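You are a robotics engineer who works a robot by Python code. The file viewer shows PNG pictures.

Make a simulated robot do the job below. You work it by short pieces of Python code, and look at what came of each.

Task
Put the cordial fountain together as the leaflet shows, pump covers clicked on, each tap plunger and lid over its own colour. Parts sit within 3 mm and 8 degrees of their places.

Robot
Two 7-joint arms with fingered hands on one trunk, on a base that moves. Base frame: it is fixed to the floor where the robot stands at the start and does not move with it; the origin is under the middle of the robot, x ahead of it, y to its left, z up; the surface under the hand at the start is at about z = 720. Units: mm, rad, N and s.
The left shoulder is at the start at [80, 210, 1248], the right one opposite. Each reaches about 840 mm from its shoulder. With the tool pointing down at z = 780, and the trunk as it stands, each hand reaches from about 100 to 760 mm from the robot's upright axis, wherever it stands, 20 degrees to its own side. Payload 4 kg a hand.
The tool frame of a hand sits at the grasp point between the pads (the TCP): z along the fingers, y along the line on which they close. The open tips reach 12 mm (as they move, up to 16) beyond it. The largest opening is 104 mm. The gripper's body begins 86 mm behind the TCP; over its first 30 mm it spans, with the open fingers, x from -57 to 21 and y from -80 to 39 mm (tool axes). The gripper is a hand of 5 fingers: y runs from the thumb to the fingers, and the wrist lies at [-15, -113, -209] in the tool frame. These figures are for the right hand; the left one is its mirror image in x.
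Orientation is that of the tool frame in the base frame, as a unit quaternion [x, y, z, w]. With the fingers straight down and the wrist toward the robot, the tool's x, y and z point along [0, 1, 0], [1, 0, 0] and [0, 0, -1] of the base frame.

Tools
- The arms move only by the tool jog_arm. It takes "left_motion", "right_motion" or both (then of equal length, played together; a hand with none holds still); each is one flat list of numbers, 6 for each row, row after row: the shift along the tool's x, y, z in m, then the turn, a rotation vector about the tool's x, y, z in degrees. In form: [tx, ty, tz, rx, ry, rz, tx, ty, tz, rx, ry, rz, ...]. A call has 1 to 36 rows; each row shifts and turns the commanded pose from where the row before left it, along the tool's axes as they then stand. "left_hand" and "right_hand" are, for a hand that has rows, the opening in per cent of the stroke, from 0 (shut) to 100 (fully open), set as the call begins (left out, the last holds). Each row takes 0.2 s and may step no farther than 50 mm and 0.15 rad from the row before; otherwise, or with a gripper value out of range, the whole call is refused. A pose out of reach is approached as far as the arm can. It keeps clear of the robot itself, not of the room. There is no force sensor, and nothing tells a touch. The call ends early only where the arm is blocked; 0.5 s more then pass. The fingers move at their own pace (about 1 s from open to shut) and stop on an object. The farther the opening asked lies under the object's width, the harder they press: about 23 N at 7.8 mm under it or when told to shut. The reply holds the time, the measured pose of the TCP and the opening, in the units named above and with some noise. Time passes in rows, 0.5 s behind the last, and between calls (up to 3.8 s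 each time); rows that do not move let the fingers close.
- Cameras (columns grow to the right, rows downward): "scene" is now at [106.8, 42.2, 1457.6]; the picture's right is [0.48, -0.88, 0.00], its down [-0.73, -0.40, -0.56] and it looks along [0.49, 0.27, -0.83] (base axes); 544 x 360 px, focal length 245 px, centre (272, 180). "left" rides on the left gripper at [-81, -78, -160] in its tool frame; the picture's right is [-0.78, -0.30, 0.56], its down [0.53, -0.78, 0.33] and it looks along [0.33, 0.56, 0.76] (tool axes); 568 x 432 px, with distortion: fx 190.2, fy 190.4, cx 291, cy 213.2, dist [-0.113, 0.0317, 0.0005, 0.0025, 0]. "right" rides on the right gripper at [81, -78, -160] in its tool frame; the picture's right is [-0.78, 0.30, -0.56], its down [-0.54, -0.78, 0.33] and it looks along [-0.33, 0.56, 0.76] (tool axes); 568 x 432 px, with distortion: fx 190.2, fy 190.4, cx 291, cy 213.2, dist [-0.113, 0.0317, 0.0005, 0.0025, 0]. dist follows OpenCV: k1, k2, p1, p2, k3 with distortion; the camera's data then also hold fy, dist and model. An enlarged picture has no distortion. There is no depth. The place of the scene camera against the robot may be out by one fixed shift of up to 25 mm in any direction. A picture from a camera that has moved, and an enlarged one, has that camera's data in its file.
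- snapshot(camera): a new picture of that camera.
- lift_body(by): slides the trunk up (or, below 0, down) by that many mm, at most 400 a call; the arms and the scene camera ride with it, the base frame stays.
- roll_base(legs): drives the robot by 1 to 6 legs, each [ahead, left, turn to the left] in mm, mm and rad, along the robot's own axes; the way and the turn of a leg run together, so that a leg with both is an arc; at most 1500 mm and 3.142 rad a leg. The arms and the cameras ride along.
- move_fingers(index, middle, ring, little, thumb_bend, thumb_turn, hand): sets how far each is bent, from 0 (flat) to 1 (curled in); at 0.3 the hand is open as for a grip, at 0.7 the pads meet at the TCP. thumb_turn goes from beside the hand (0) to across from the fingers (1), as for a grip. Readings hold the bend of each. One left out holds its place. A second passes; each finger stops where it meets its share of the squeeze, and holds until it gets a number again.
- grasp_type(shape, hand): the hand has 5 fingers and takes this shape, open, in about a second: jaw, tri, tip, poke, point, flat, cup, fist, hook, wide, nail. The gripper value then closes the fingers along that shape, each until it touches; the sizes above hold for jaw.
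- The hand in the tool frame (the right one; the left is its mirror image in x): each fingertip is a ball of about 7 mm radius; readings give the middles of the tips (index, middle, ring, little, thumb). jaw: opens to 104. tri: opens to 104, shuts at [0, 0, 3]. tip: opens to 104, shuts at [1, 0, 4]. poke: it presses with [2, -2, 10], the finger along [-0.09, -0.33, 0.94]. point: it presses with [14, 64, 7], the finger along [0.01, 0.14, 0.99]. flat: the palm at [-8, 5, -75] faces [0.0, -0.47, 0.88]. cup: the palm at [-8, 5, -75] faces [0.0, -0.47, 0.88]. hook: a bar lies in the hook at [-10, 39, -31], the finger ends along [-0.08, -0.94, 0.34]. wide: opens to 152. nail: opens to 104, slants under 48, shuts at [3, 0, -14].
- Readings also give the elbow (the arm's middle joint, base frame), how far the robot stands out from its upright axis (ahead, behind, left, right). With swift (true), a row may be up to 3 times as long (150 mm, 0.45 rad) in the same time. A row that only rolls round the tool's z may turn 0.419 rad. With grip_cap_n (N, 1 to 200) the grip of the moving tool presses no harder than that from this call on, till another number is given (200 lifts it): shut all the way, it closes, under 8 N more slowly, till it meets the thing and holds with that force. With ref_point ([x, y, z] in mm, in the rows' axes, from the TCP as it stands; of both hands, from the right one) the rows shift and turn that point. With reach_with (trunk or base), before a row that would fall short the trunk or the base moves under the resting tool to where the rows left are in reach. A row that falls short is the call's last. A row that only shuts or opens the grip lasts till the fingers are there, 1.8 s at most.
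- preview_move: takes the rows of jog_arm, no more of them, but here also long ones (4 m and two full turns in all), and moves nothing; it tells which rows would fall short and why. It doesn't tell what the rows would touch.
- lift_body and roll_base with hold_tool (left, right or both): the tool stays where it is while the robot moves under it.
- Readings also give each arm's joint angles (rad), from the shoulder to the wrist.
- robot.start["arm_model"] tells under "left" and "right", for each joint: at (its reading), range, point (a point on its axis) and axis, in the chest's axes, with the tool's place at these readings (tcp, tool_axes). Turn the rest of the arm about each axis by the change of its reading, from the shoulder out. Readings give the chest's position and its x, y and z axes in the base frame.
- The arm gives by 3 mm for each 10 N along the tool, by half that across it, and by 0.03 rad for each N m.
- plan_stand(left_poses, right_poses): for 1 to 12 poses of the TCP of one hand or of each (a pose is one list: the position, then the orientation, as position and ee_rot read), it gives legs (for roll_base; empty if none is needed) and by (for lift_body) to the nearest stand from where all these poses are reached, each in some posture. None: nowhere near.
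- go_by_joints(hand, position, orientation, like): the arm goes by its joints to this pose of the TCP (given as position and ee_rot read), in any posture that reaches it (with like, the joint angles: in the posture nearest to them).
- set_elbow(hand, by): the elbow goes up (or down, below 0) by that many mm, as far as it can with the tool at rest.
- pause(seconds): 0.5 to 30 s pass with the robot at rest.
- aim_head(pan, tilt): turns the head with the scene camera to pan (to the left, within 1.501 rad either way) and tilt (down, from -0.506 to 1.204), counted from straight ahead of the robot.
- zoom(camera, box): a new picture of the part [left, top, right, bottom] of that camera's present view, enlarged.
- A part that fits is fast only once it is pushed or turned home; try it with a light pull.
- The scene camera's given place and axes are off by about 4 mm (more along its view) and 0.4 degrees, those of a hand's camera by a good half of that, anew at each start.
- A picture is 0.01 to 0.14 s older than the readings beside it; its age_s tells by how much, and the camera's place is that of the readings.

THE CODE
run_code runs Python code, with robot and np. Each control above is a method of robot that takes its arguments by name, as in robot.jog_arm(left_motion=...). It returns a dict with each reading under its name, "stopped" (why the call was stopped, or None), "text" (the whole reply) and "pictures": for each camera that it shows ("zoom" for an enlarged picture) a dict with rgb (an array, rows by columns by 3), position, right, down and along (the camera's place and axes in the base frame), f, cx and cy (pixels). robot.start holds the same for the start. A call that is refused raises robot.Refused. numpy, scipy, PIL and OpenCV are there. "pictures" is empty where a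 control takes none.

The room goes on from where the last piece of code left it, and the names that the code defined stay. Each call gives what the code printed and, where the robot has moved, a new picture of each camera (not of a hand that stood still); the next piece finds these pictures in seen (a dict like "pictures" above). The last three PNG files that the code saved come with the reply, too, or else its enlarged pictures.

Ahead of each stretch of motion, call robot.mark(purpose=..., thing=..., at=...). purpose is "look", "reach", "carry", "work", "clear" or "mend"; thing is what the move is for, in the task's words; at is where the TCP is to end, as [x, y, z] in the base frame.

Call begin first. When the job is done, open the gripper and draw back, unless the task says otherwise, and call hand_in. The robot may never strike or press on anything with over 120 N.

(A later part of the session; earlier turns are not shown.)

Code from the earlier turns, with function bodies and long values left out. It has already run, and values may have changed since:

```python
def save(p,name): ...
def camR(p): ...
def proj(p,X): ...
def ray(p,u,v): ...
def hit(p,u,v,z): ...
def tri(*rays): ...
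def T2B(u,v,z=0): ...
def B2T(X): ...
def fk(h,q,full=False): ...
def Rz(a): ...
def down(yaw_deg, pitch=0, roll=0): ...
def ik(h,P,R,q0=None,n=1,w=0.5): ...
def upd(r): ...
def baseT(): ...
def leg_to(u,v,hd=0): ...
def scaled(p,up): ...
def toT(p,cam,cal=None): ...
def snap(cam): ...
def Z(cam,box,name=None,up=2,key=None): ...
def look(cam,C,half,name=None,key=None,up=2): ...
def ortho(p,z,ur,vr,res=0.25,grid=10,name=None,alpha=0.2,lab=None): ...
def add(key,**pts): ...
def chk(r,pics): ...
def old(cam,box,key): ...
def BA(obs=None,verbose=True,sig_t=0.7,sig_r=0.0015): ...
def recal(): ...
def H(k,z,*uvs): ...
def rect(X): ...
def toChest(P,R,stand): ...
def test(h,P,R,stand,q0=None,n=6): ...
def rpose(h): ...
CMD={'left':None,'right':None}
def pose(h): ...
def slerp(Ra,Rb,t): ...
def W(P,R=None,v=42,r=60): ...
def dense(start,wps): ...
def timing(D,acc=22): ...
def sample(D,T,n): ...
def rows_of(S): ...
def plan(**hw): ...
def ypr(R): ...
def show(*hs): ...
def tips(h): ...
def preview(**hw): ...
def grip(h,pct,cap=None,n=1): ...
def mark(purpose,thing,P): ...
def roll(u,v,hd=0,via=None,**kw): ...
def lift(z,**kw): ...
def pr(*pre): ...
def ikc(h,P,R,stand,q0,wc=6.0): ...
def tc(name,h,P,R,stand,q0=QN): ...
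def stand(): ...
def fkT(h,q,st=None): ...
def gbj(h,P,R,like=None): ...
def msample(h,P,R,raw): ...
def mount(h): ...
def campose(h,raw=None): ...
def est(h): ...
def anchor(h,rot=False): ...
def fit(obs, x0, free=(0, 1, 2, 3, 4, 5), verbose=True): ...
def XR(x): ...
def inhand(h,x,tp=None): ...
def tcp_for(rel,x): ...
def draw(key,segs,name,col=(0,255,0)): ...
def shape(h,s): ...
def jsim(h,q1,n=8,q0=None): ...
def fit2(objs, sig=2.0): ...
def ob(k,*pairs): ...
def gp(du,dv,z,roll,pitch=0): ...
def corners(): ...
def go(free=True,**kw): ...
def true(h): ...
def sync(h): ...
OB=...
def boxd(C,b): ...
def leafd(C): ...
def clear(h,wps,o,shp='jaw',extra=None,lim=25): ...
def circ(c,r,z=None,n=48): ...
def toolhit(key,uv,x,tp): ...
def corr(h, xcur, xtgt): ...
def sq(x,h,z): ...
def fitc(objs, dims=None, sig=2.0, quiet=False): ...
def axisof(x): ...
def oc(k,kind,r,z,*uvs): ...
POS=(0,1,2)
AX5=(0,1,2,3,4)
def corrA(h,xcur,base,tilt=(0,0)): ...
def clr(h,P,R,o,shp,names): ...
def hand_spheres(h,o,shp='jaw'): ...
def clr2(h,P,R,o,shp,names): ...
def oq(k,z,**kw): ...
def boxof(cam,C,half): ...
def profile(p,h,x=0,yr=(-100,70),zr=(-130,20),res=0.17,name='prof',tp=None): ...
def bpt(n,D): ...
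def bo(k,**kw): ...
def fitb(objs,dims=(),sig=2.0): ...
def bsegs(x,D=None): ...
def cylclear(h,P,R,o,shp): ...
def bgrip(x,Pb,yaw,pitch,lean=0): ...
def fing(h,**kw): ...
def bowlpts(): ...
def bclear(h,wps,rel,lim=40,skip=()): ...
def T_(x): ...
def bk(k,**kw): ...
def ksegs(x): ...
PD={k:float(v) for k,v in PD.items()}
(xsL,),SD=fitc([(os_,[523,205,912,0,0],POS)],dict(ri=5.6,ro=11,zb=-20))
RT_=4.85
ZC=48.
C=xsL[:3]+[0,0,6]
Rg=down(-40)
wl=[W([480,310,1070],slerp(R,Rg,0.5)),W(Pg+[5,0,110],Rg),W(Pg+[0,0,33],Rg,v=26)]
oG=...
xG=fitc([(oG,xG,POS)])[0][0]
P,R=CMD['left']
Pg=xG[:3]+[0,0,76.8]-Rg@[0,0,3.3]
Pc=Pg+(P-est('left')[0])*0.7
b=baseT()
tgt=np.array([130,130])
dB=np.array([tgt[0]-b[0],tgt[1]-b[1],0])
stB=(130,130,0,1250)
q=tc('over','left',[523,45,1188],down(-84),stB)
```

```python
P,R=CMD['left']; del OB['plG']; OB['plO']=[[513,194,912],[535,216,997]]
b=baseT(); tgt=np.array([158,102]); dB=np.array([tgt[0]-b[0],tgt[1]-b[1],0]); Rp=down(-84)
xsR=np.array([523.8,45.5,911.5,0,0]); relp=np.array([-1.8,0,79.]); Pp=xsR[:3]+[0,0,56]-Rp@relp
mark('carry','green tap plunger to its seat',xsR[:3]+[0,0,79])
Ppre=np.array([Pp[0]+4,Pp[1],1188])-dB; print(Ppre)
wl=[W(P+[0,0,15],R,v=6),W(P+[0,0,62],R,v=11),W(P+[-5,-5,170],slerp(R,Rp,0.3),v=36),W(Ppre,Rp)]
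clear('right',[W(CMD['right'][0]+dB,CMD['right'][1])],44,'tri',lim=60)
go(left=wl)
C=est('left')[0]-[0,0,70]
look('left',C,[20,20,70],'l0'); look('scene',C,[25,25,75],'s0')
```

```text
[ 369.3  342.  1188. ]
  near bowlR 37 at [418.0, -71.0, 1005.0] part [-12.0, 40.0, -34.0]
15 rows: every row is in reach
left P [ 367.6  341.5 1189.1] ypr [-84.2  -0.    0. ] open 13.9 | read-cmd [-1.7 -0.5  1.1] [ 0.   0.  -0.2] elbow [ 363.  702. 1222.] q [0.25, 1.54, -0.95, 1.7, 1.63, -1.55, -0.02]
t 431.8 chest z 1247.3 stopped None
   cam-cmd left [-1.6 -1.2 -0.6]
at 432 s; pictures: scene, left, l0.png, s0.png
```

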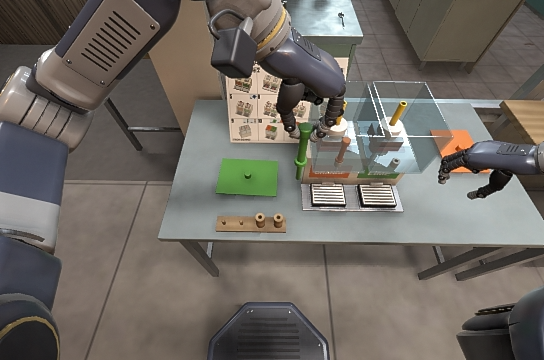

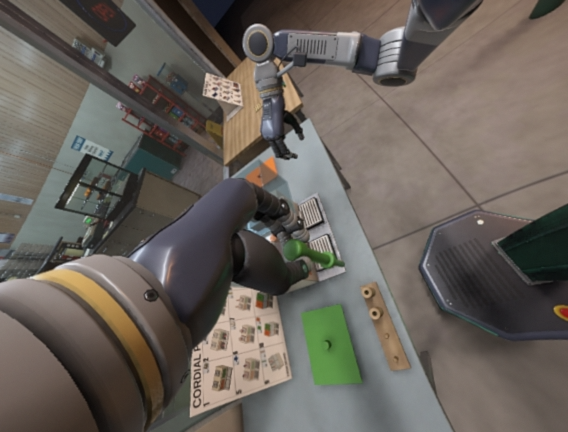

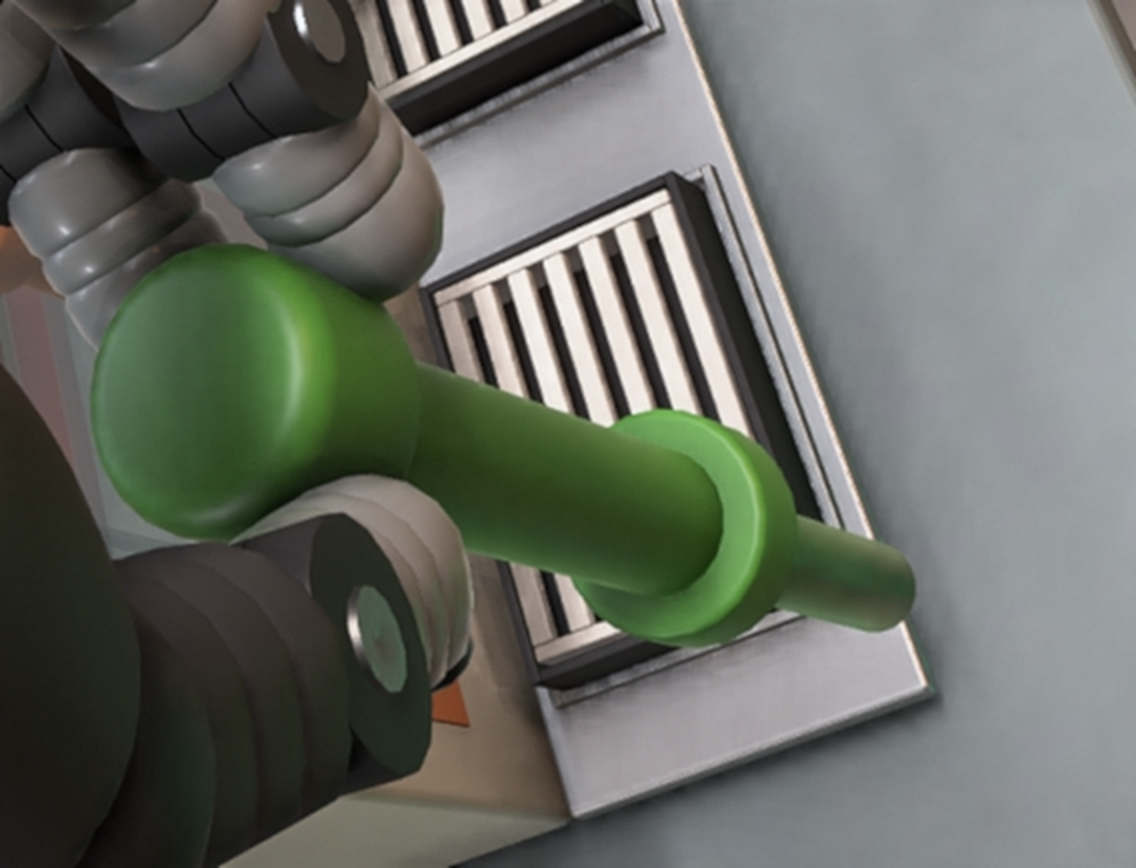

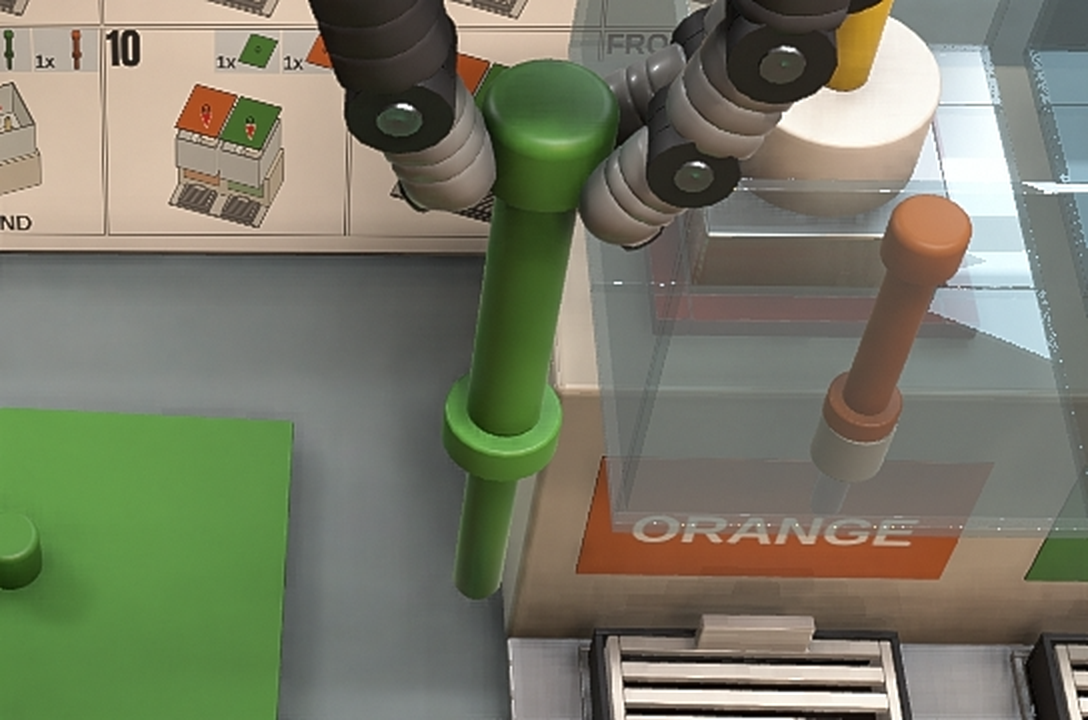

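```python
oG=oc('l0','s',RT_,0,(820,522),(880,542),(790,611),(860,630))+oc('l0','c',RT_,0.3,(916,590),(903,620),(905,560))+oc('l0','c',PD['rc'],ZC+.5,(797,530),(765,618),(715,645))+oc('l0','s',PD['rs'],ZC,(450,373),(640,439),(490,557),(600,586))+oc('l0','c',PD['rh'],ZC+PD['zh1'],(91,400),(230,244),(125,298),(130,505))
oG+=oc('s0','s',RT_,0,(466,490),(456,570),(515,490),(503,575))+oc('s0','c',RT_,0.3,(477,600))+oc('s0','s',PD['rs'],ZC,(490,230),(470,390),(572,230),(545,390))+oc('s0','c',PD['rc'],ZC+.5,(500,479),(458,464),(545,463))+oc('s0','c',PD['rh'],ZC+PD['zh1'],(552,59),(503,76),(600,76))
(xp,),_=fitc([(oG,[366,341,1060,0,0],AX5)]); Pe,Re=est('left'); tipr=Re.T@(xp[:3]-Pe); ax=Re.T@axisof(xp); print(tipr,ax)
roll(*tgt,0); sync('left'); sync('right'); show()
look('right',xsR[:3],[20,20,20],'r0'); look('scene',xsR[:3],[20,20,20],'s0'); look('left',xsR[:3],[20,20,20],'l0')
```

```text
fit [ 364.3  342.2 1063.8    1.2    0.4]
dims {} res [1, 2, 1, 0, 1, 2, 1, 1, 2, 2, 1, 1, 0, 2, 1, 3, 2, 3, 1, 0, 2, 0, 1, 0, 1, 1, 0, 0, 2, 1, 2, 4, 2] shifts {'l0': [-1.1, -0.1, 0.4], 's0': [1.1, 0.1, -0.4]}
[ -3.   -1.4 124.3] [ 0. -0. -1.]
base [160.3  98.3   0. ] None
left P [ 530.5   41.4 1188.5] ypr [-84.   -0.1  -0. ] open 13.9 | read-cmd [-0.3 -0.4  1.1] [-0.1 -0.1  0.1] elbow [ 521.  400. 1224.] q [0.25, 1.54, -0.95, 1.7, 1.63, -1.55, -0.01]
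right P [ 551.1 -311.5 1005.6] ypr [45.3 -0.  -0.1] open 43.2 | read-cmd [-0.   0.7 -0.2] [ 0.1 -0.   0.1] elbow [ 256. -323. 1034.] q [1.45, 0.83, -0.81, 1.64, 1.31, -1.83, -0.92]
t 434.1 chest z 1246.6 stopped None
at 434 s; pictures: scene, right, left, r0.png, s0.png, l0.png
```

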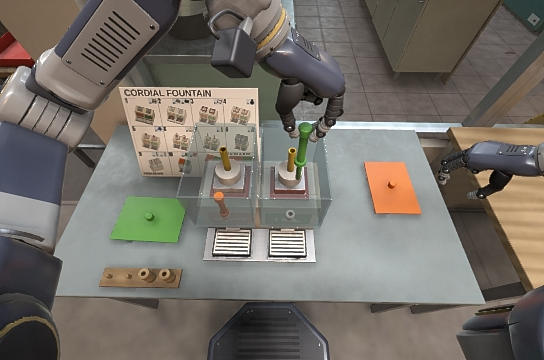

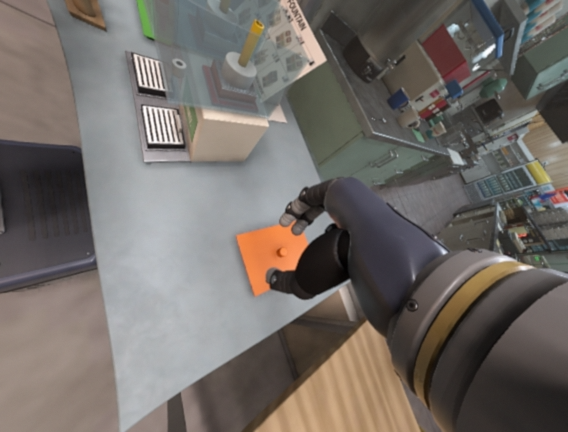

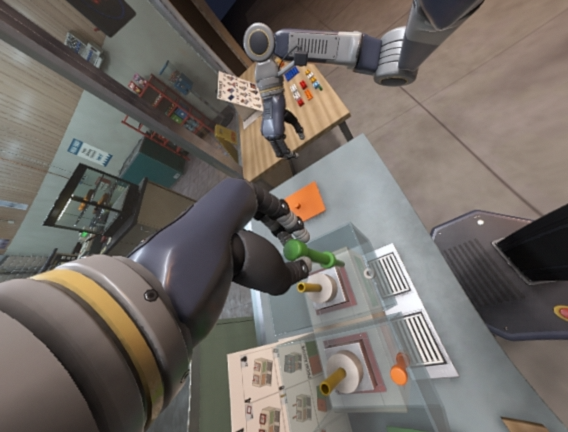

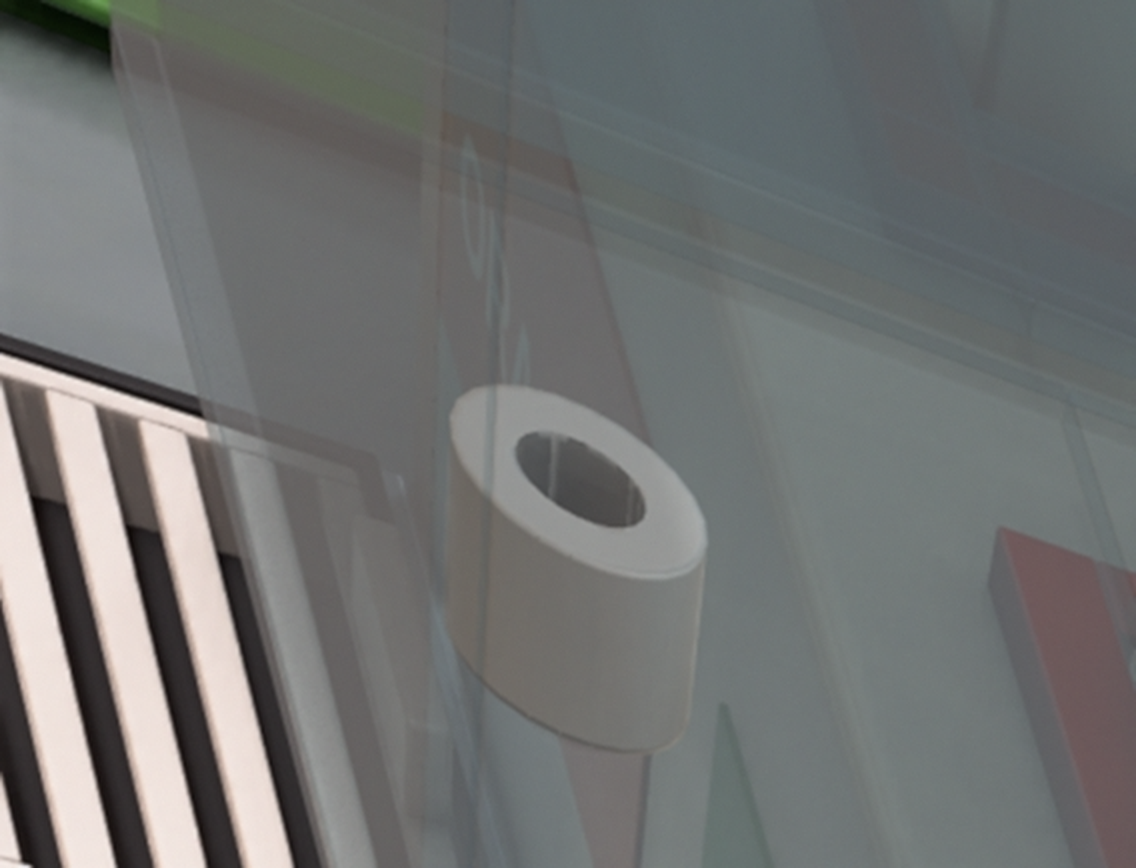

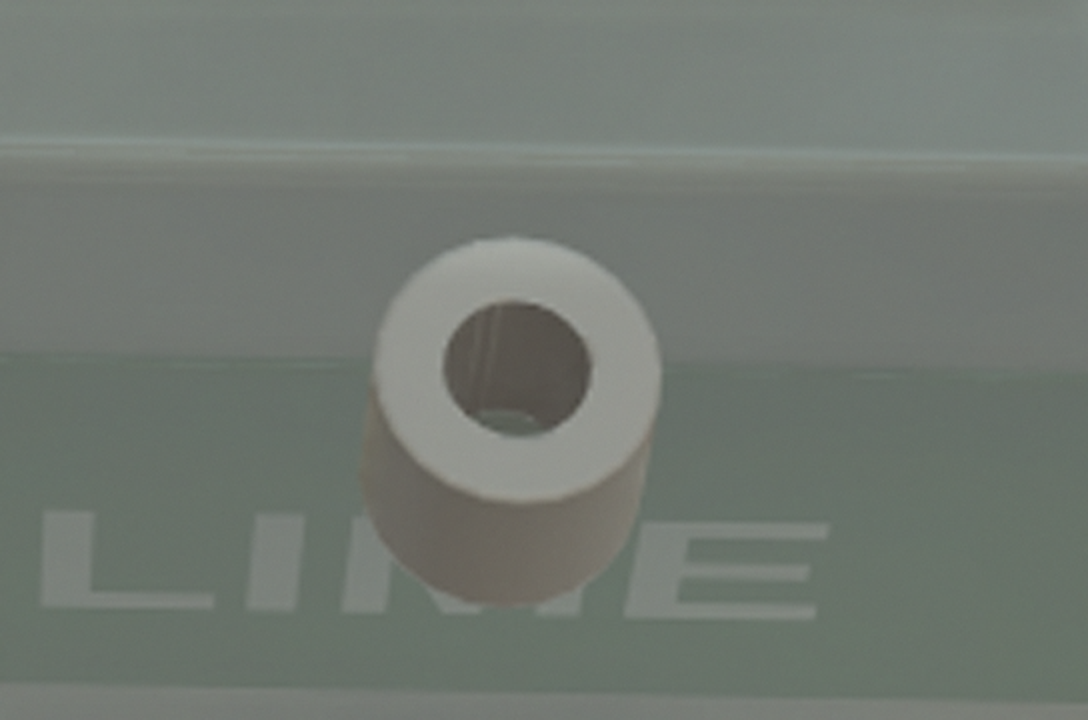

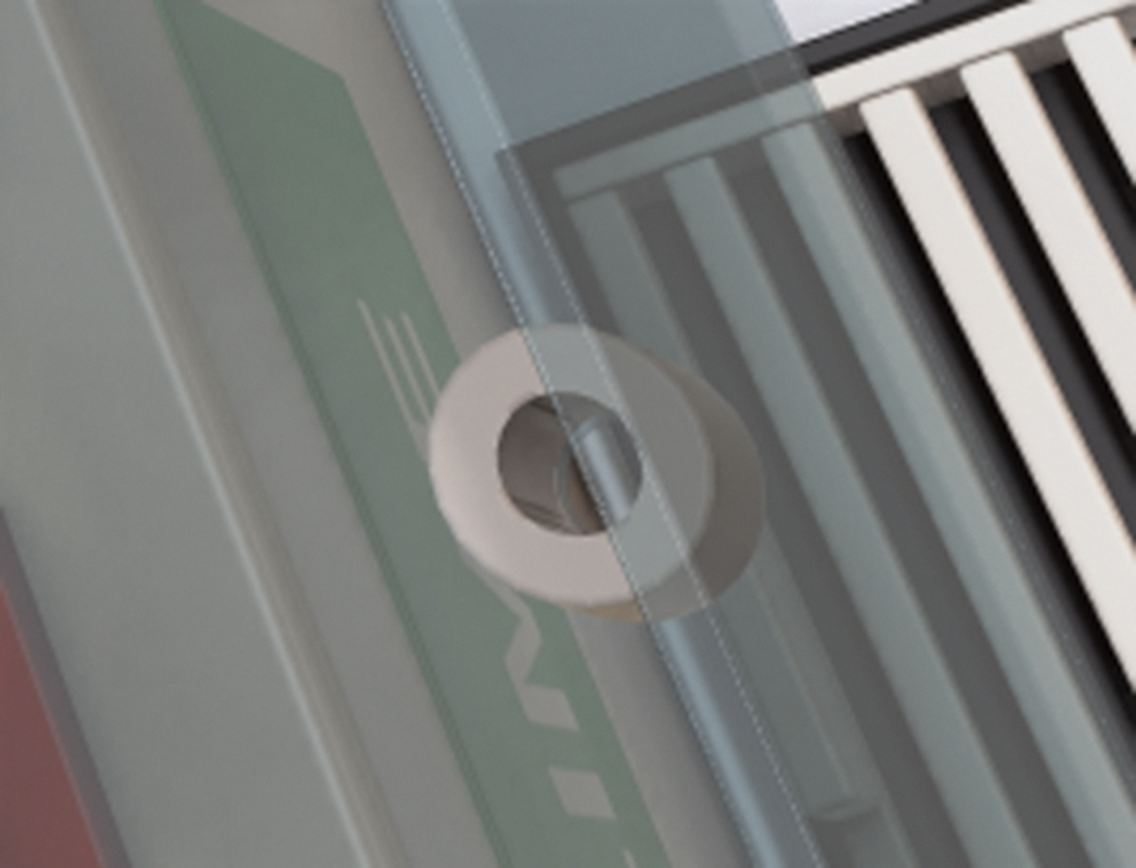

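```python
os_=oc('r0','c',5.6,0,(515,452),(545,432),(645,505),(618,528))+oc('r0','c',11,-.5,(450,420),(505,385),(707,540),(655,579))+oc('r0','c',11,-19.8,(640,752),(520,712))
os_+=oc('s0','c',5.6,0,(444,367),(517,300),(593,371),(520,437))+oc('s0','c',11,-.5,(374,368),(515,237),(662,372),(520,502))+oc('s0','c',11,-19.8,(500,607))
os_+=oc('l0','c',5.6,0,(498,460),(565,391),(643,468),(575,536))+oc('l0','c',11,-.5,(429,455),(560,323),(714,475),(580,606))+oc('l0','c',11,-19.8,(766,490),(650,622))
(xsR,),_=fitc([(os_,xsR,POS)])
Pe,Re=est('left'); a=Re@ax; xcur=np.r_[Pe+Re@tipr,np.degrees(a[0]),np.degrees(a[1])]; print(xcur,axisof(xcur),a)
Pn,Rn=corrA('left',xcur,xsR[:3]+[0,0,8]); print(Pn,ypr(Rn))
go(left=[W(Pn+[2,0,115],Rn,v=15),W(Pn+[1,0,20],Rn,v=26),W(Pn,Rn,v=9)])
C=xsR[:3]+[0,0,28]
look('right',C,[16,16,42],'r0'); look('left',C+[0,0,30],[18,18,68],'l0'); look('scene',C,[16,16,42],'s0')
```

```text
fit [524.8  46.3 910.    0.    0. ]
dims {} res [0, 2, 1, 1, 0, 3, 0, 0, 0, 0, 1, 0, 1, 2, 1, 2, 1, 2, 1, 2, 0, 0, 0, 0, 0, 2, 1, 0, 1] shifts {'r0': [-0.9, 0.6, -0.9], 's0': [0.7, -0.1, -0.3], 'l0': [0.3, -0.5, 1.2]}
[ 527.5   42.9 1063.1    1.2    0.4] [0. 0. 1.] [0. 0. 1.]
[ 525.5   44.3 1042.3] [-84.    0.3   1.1]
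9 rows: every row is in reach
left P [ 526.4   42.  1044.2] ypr [-84.1   0.2   1. ] open 13.9 | read-cmd [ 0.9 -2.3  1.9] [-0.1  0.1 -0.1] elbow [ 490.  429. 1131.] q [0.37, 1.2, -1.25, 1.87, 1.33, -1.33, -0.1]
t 436.4 chest z 1246.6 stopped None
   cam-cmd left [ 1.4 -3.4  2.1]
at 436 s; pictures: scene, left, r0.png, l0.png, s0.png
```

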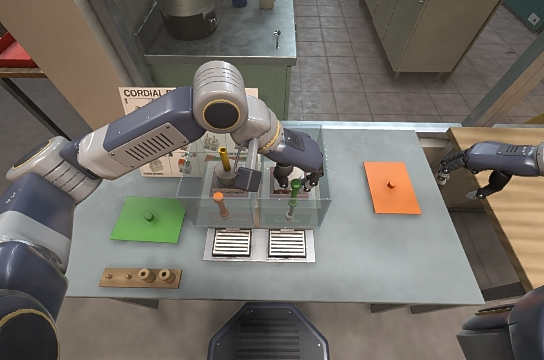

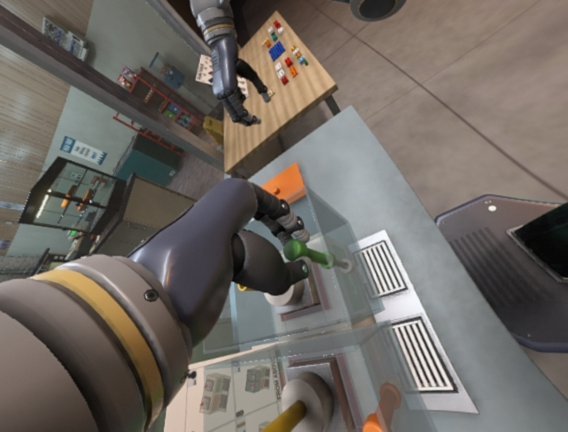

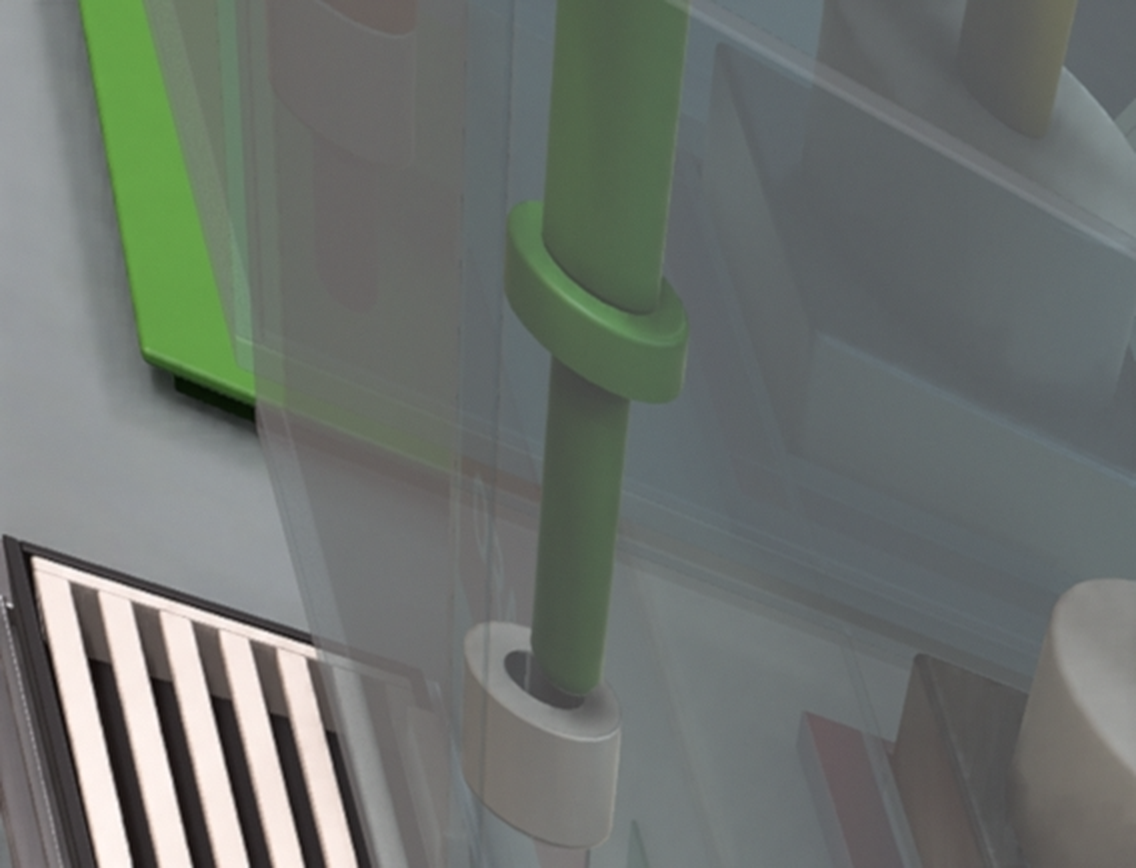

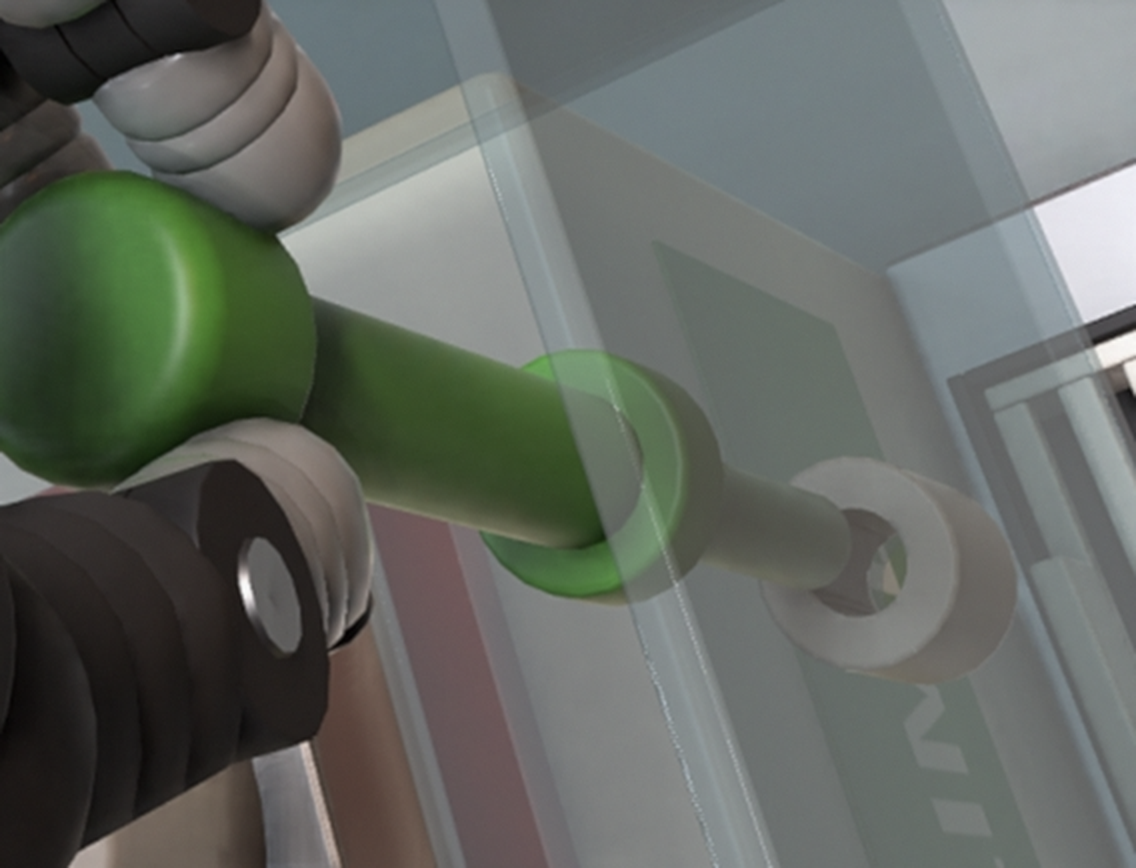

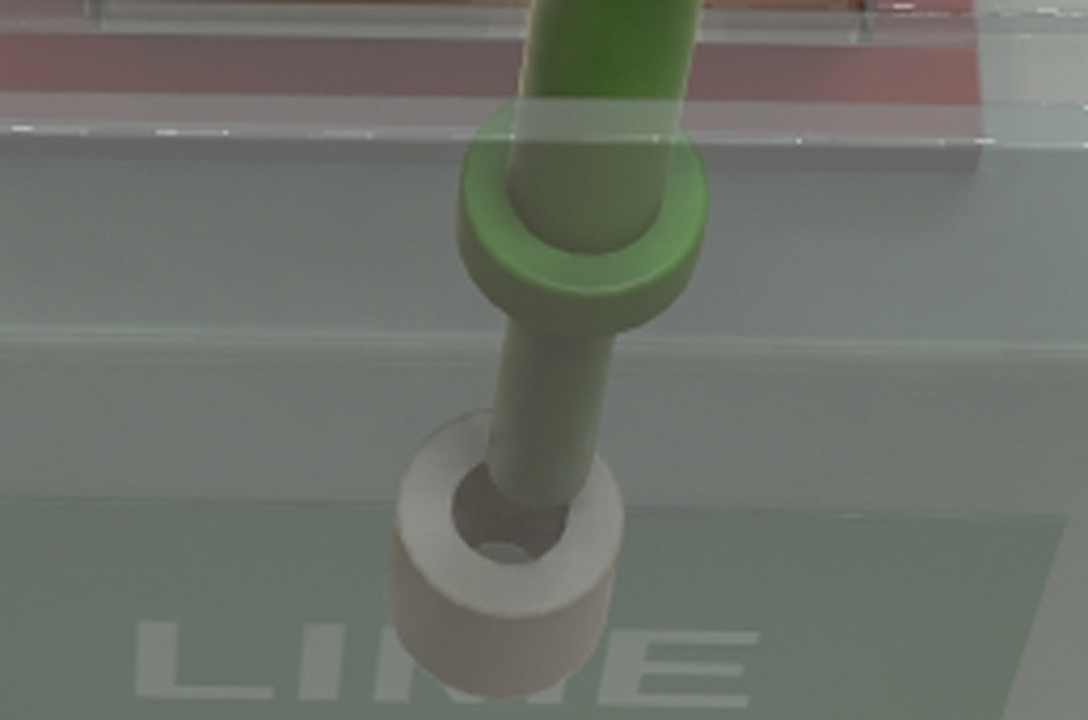

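```python
oG=oc('r0','s',RT_,0,(549,400),(532,630),(627,430),(603,670))+oc('r0','c',RT_,0.3,(548,678),(583,696))+oc('r0','c',PD['rc'],ZC+.5,(504,285),(540,342),(600,386),(660,404))+oc('r0','s',PD['rs'],ZC,(556,30),(545,190),(685,40),(663,260))
oG+=oc('l0','s',RT_,0,(745,472),(815,496),(720,565),(790,587))+oc('l0','c',RT_,0.3,(851,545),(838,577),(838,510))+oc('l0','c',PD['rc'],ZC+.5,(724,485),(692,570),(625,603))+oc('l0','s',PD['rs'],ZC,(350,308),(510,367),(400,508),(520,540))+oc('l0','c',PD['rh'],ZC+PD['zh0'],(316,340),(298,268))
oG+=oc('s0','s',RT_,0,(505,345),(488,450),(611,355),(594,460))+oc('s0','c',RT_,0.3,(542,507),(505,492))+oc('s0','s',PD['rs'],ZC,(530,20),(510,165),(697,25),(668,185))+oc('s0','c',PD['rc'],ZC+.5,(585,337),(495,309),(665,311))
os_=oc('r0','c',5.6,0,(504,662),(520,650),(570,709))+oc('r0','c',11,-.5,(464,643),(497,621),(621,716),(585,742))+oc('r0','c',11,-19.8,(580,847),(500,815))
os_+=oc('l0','c',5.6,0,(860,509),(907,565),(855,616))+oc('l0','c',11,-.5,(860,456),(958,565),(860,672))+oc('l0','c',11,-19.8,(1017,585),(930,684))
os_+=oc('s0','c',5.6,0,(452,510),(570,515),(512,565))+oc('s0','c',11,-.5,(396,510),(625,518),(512,616))+oc('s0','c',11,-19.8,(500,698))
(xp,xs),_=fitc([(oG,[524,45,919,0,0],AX5),(os_,xsR,POS)])
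Pn,Rn=corrA('left',xp,xs[:3]+[0,0,1.7]); print(Pn-CMD['left'][0],ypr(Rn))
go(left=[W(Pn+[0,0,3],Rn,v=3),W(Pn,Rn,v=3)])
C=xsR[:3]+[0,0,6]
look('right',C,[12,12,16],'r0'); look('left',C,[12,12,16],'l0'); look('scene',C,[12,12,16],'s0')
```

```text
fit [527.3  42.8 916.9   0.2  -0.1]
fit [524.7  45.3 912.8   0.    0. ]
dims {} res [0, 2, 0, 1, 0, 1, 3, 1, 1, 2, 1, 0, 2, 2, 0, 1, 3, 0, 1, 1, 1, 4, 4, 1, 2, 0, 1, 1, 2, 2, 1, 3, 1, 1, 5, 4, 1, 0, 2, 3, 0, 5, 3, 0, 1, 0, 1, 2, 1, 2, 1, 2, 1, 1, 2, 0, 2, 0, 1, 2, 1, 0, 2, 1, 1, 1, 0] shifts {'r0': [-1.1, 1.1, 1.3], 'l0': [-0.2, -0.2, -2.2], 's0': [1.3, -0.9, 1.0]}
[-3.   2.8 -2.4] [-84.    0.1   1.3]
left P [ 523.4   46.9 1041.9] ypr [-84.1   0.2   1. ] open 13.9 | read-cmd [ 0.8 -0.2  2. ] [ 0.   0.3 -0.1] elbow [ 486.  433. 1126.] q [0.39, 1.19, -1.25, 1.89, 1.32, -1.33, -0.1]
t 437.3 chest z 1246.6 stopped None
   cam-cmd left [ 1.  -1.5  1.3]
at 437 s; pictures: scene, left, r0.png, l0.png, s0.png
```

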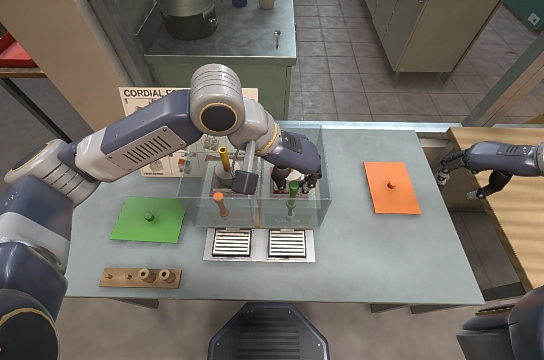

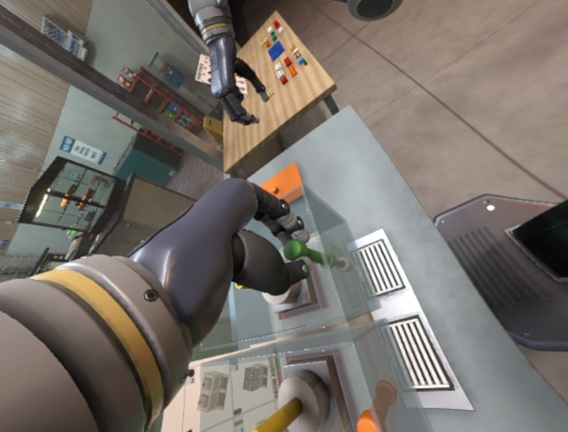

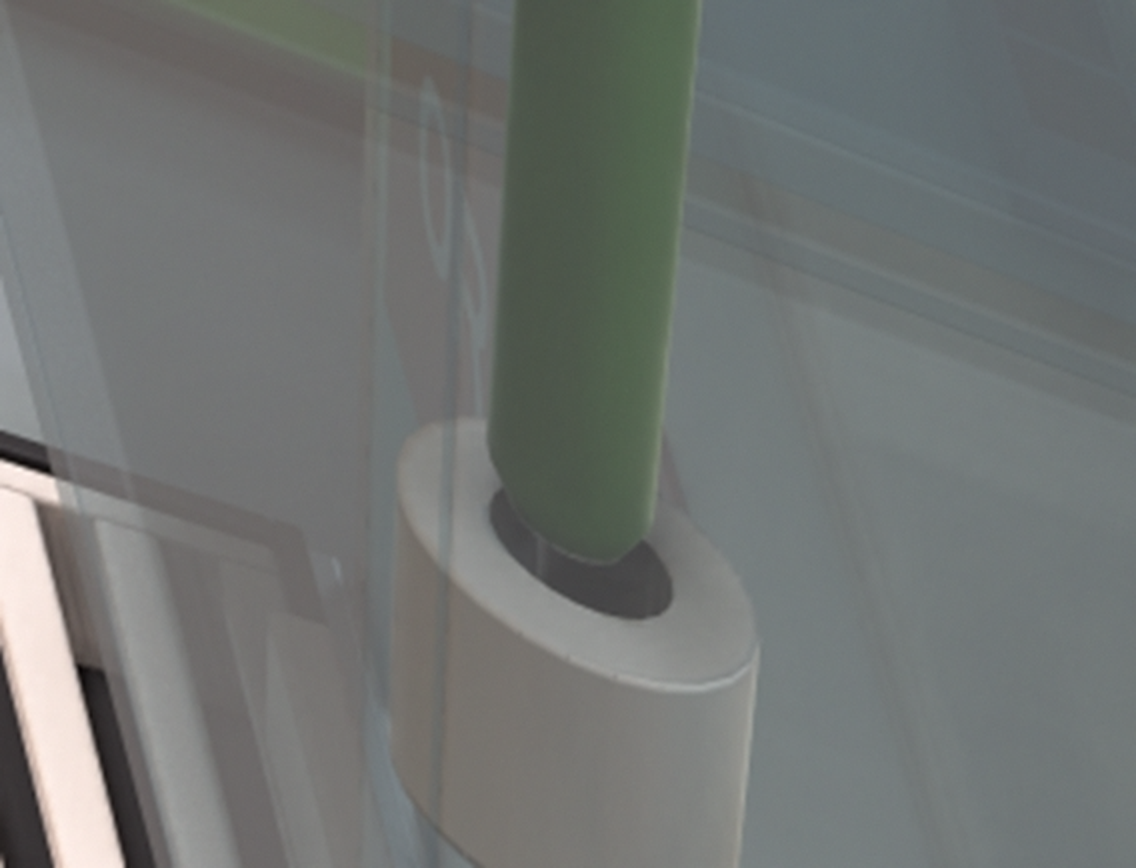

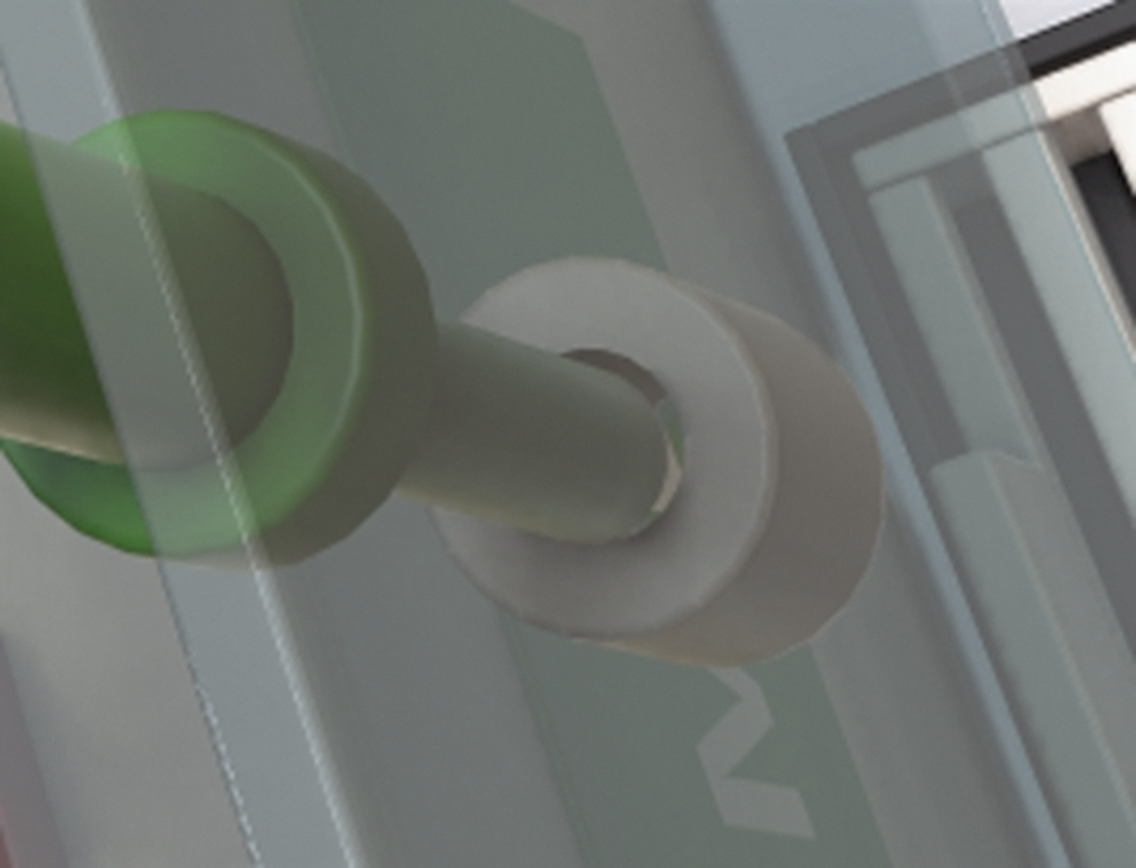

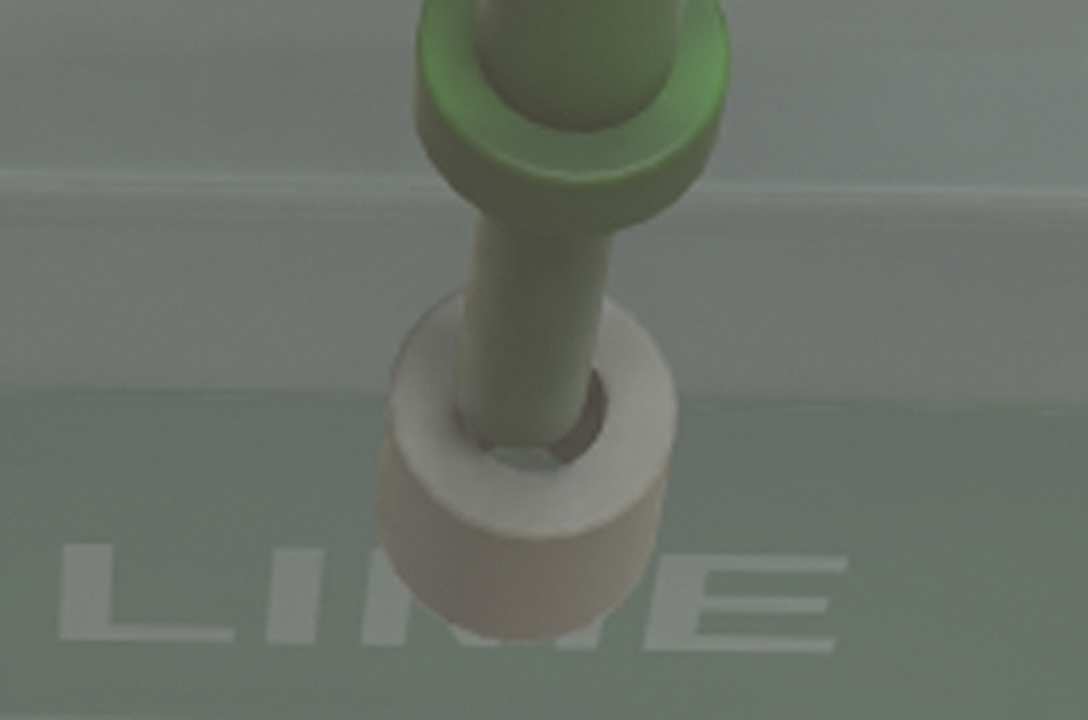

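```python
P,R=CMD['left']; P=P+[0.2,-0.9,0]
go(left=[W(P+[0,0,-0.5],R,v=1.1),W(P+[0,0,-5],R,v=1.5),W(P+[0,0,-15],R,v=3.4)],free=False)
look('right',C,[12,12,16],'r1'); look('scene',C,[12,12,16],'s1')
```

```text
7 rows: every row is in reach
left P [ 522.9   45.3 1026.4] ypr [-84.2   0.1   1.4] open 13.9 | read-cmd [ 0.2 -0.9  1.5] [-0.1 -0.1 -0.2] elbow [ 480.  432. 1120.] q [0.4, 1.16, -1.29, 1.88, 1.28, -1.31, -0.12]
t 439.1 chest z 1246.6 stopped None
   cam-cmd left [ 1.6 -1.9  1.8]
at 439 s; pictures: scene, left, r1.png, s1.png
```

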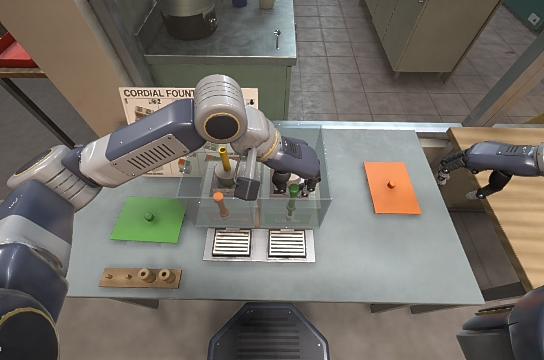

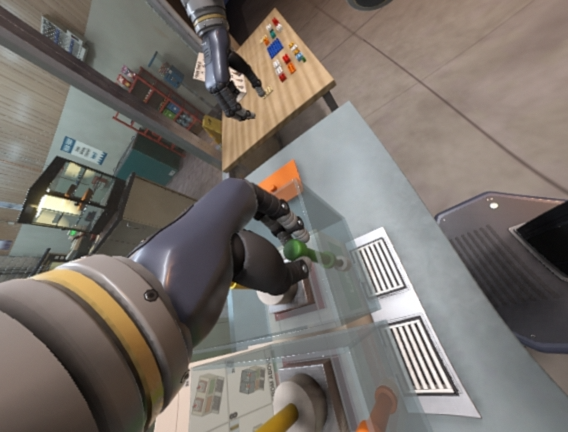

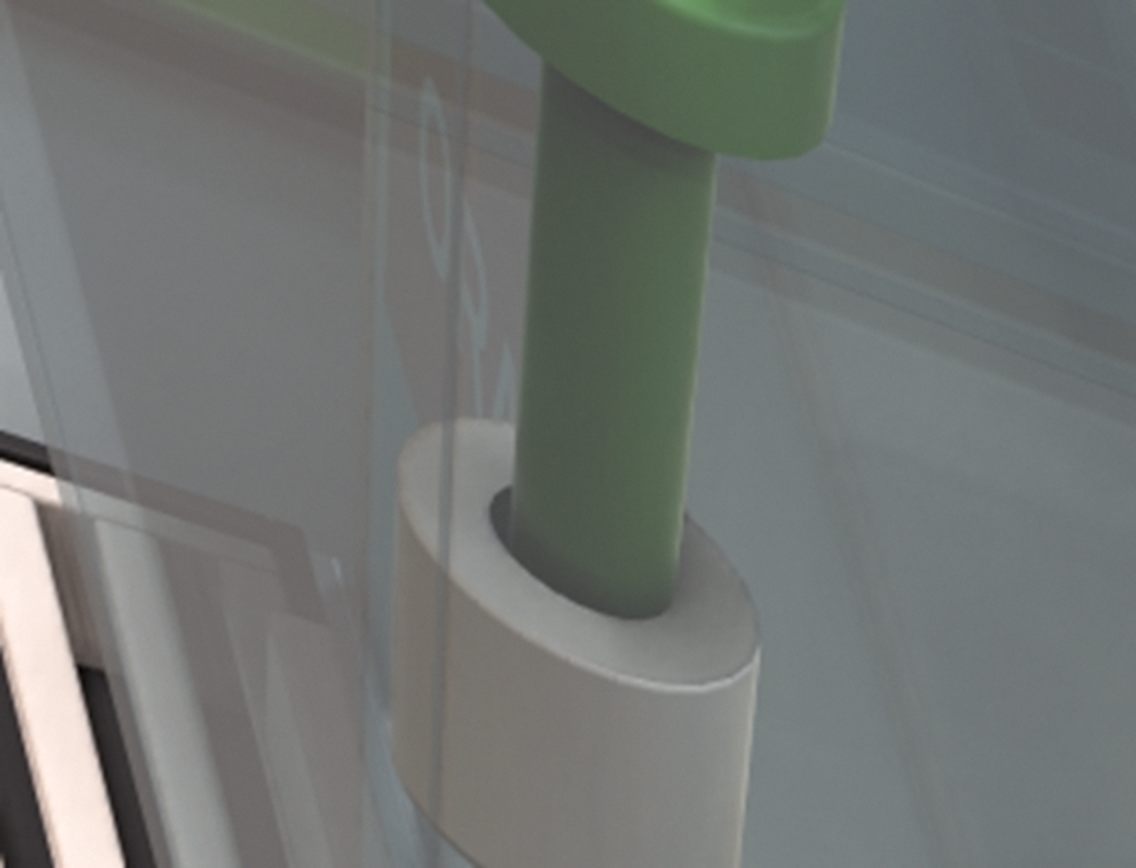

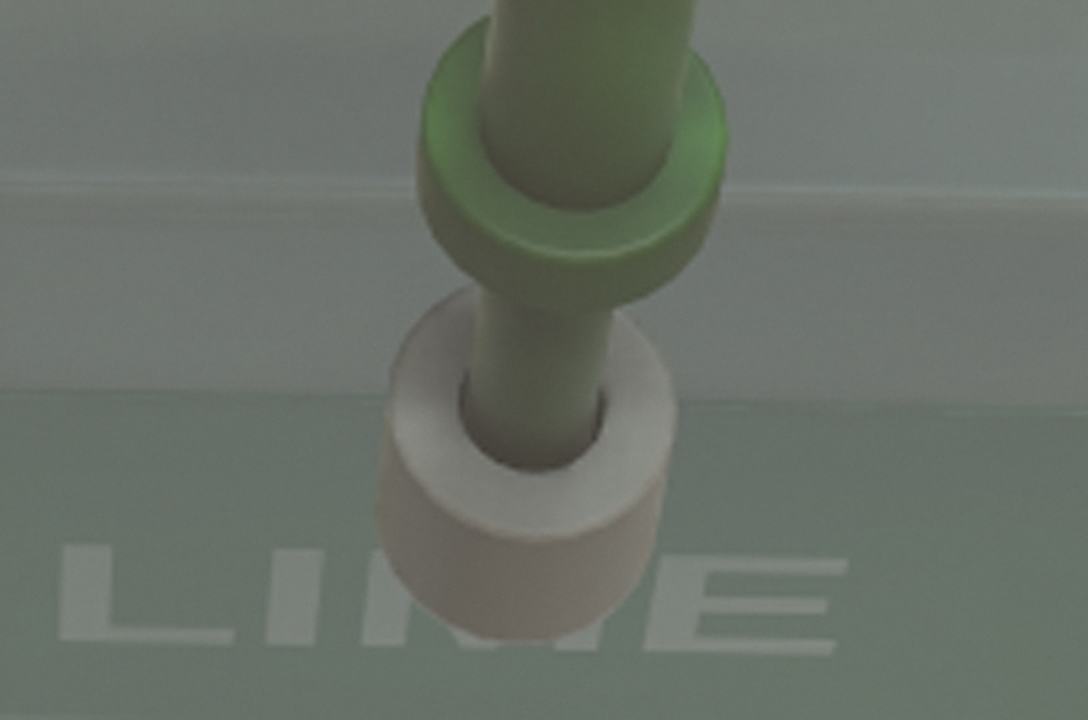

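```python
P,R=CMD['left']; P=P+[-0.4,0.1,0]
go(left=[W(P+[0,0,-28],R,v=5.6),W(P+[0,0,-33.5],R,v=2.8)],free=False)
look('right',C,[12,12,16],'r1'); look('scene',C,[12,12,16],'s1')
look('scene',[588,477,735],[80,110,18],'gl')
```

```text
8 rows: every row is in reach
left P [523.2  44.7 993.4] ypr [-84.2   0.2   1.5] open 13.9 | read-cmd [ 0.9 -1.6  2. ] [ 0.1 -0.1 -0.2] elbow [ 471.  436. 1098.] q [0.42, 1.08, -1.36, 1.87, 1.21, -1.25, -0.16]
t 441.1 chest z 1246.6 stopped None
   cam-cmd left [ 0.4 -2.9  2.1]
at 441 s; pictures: scene, left, r1.png, s1.png, gl.png
```

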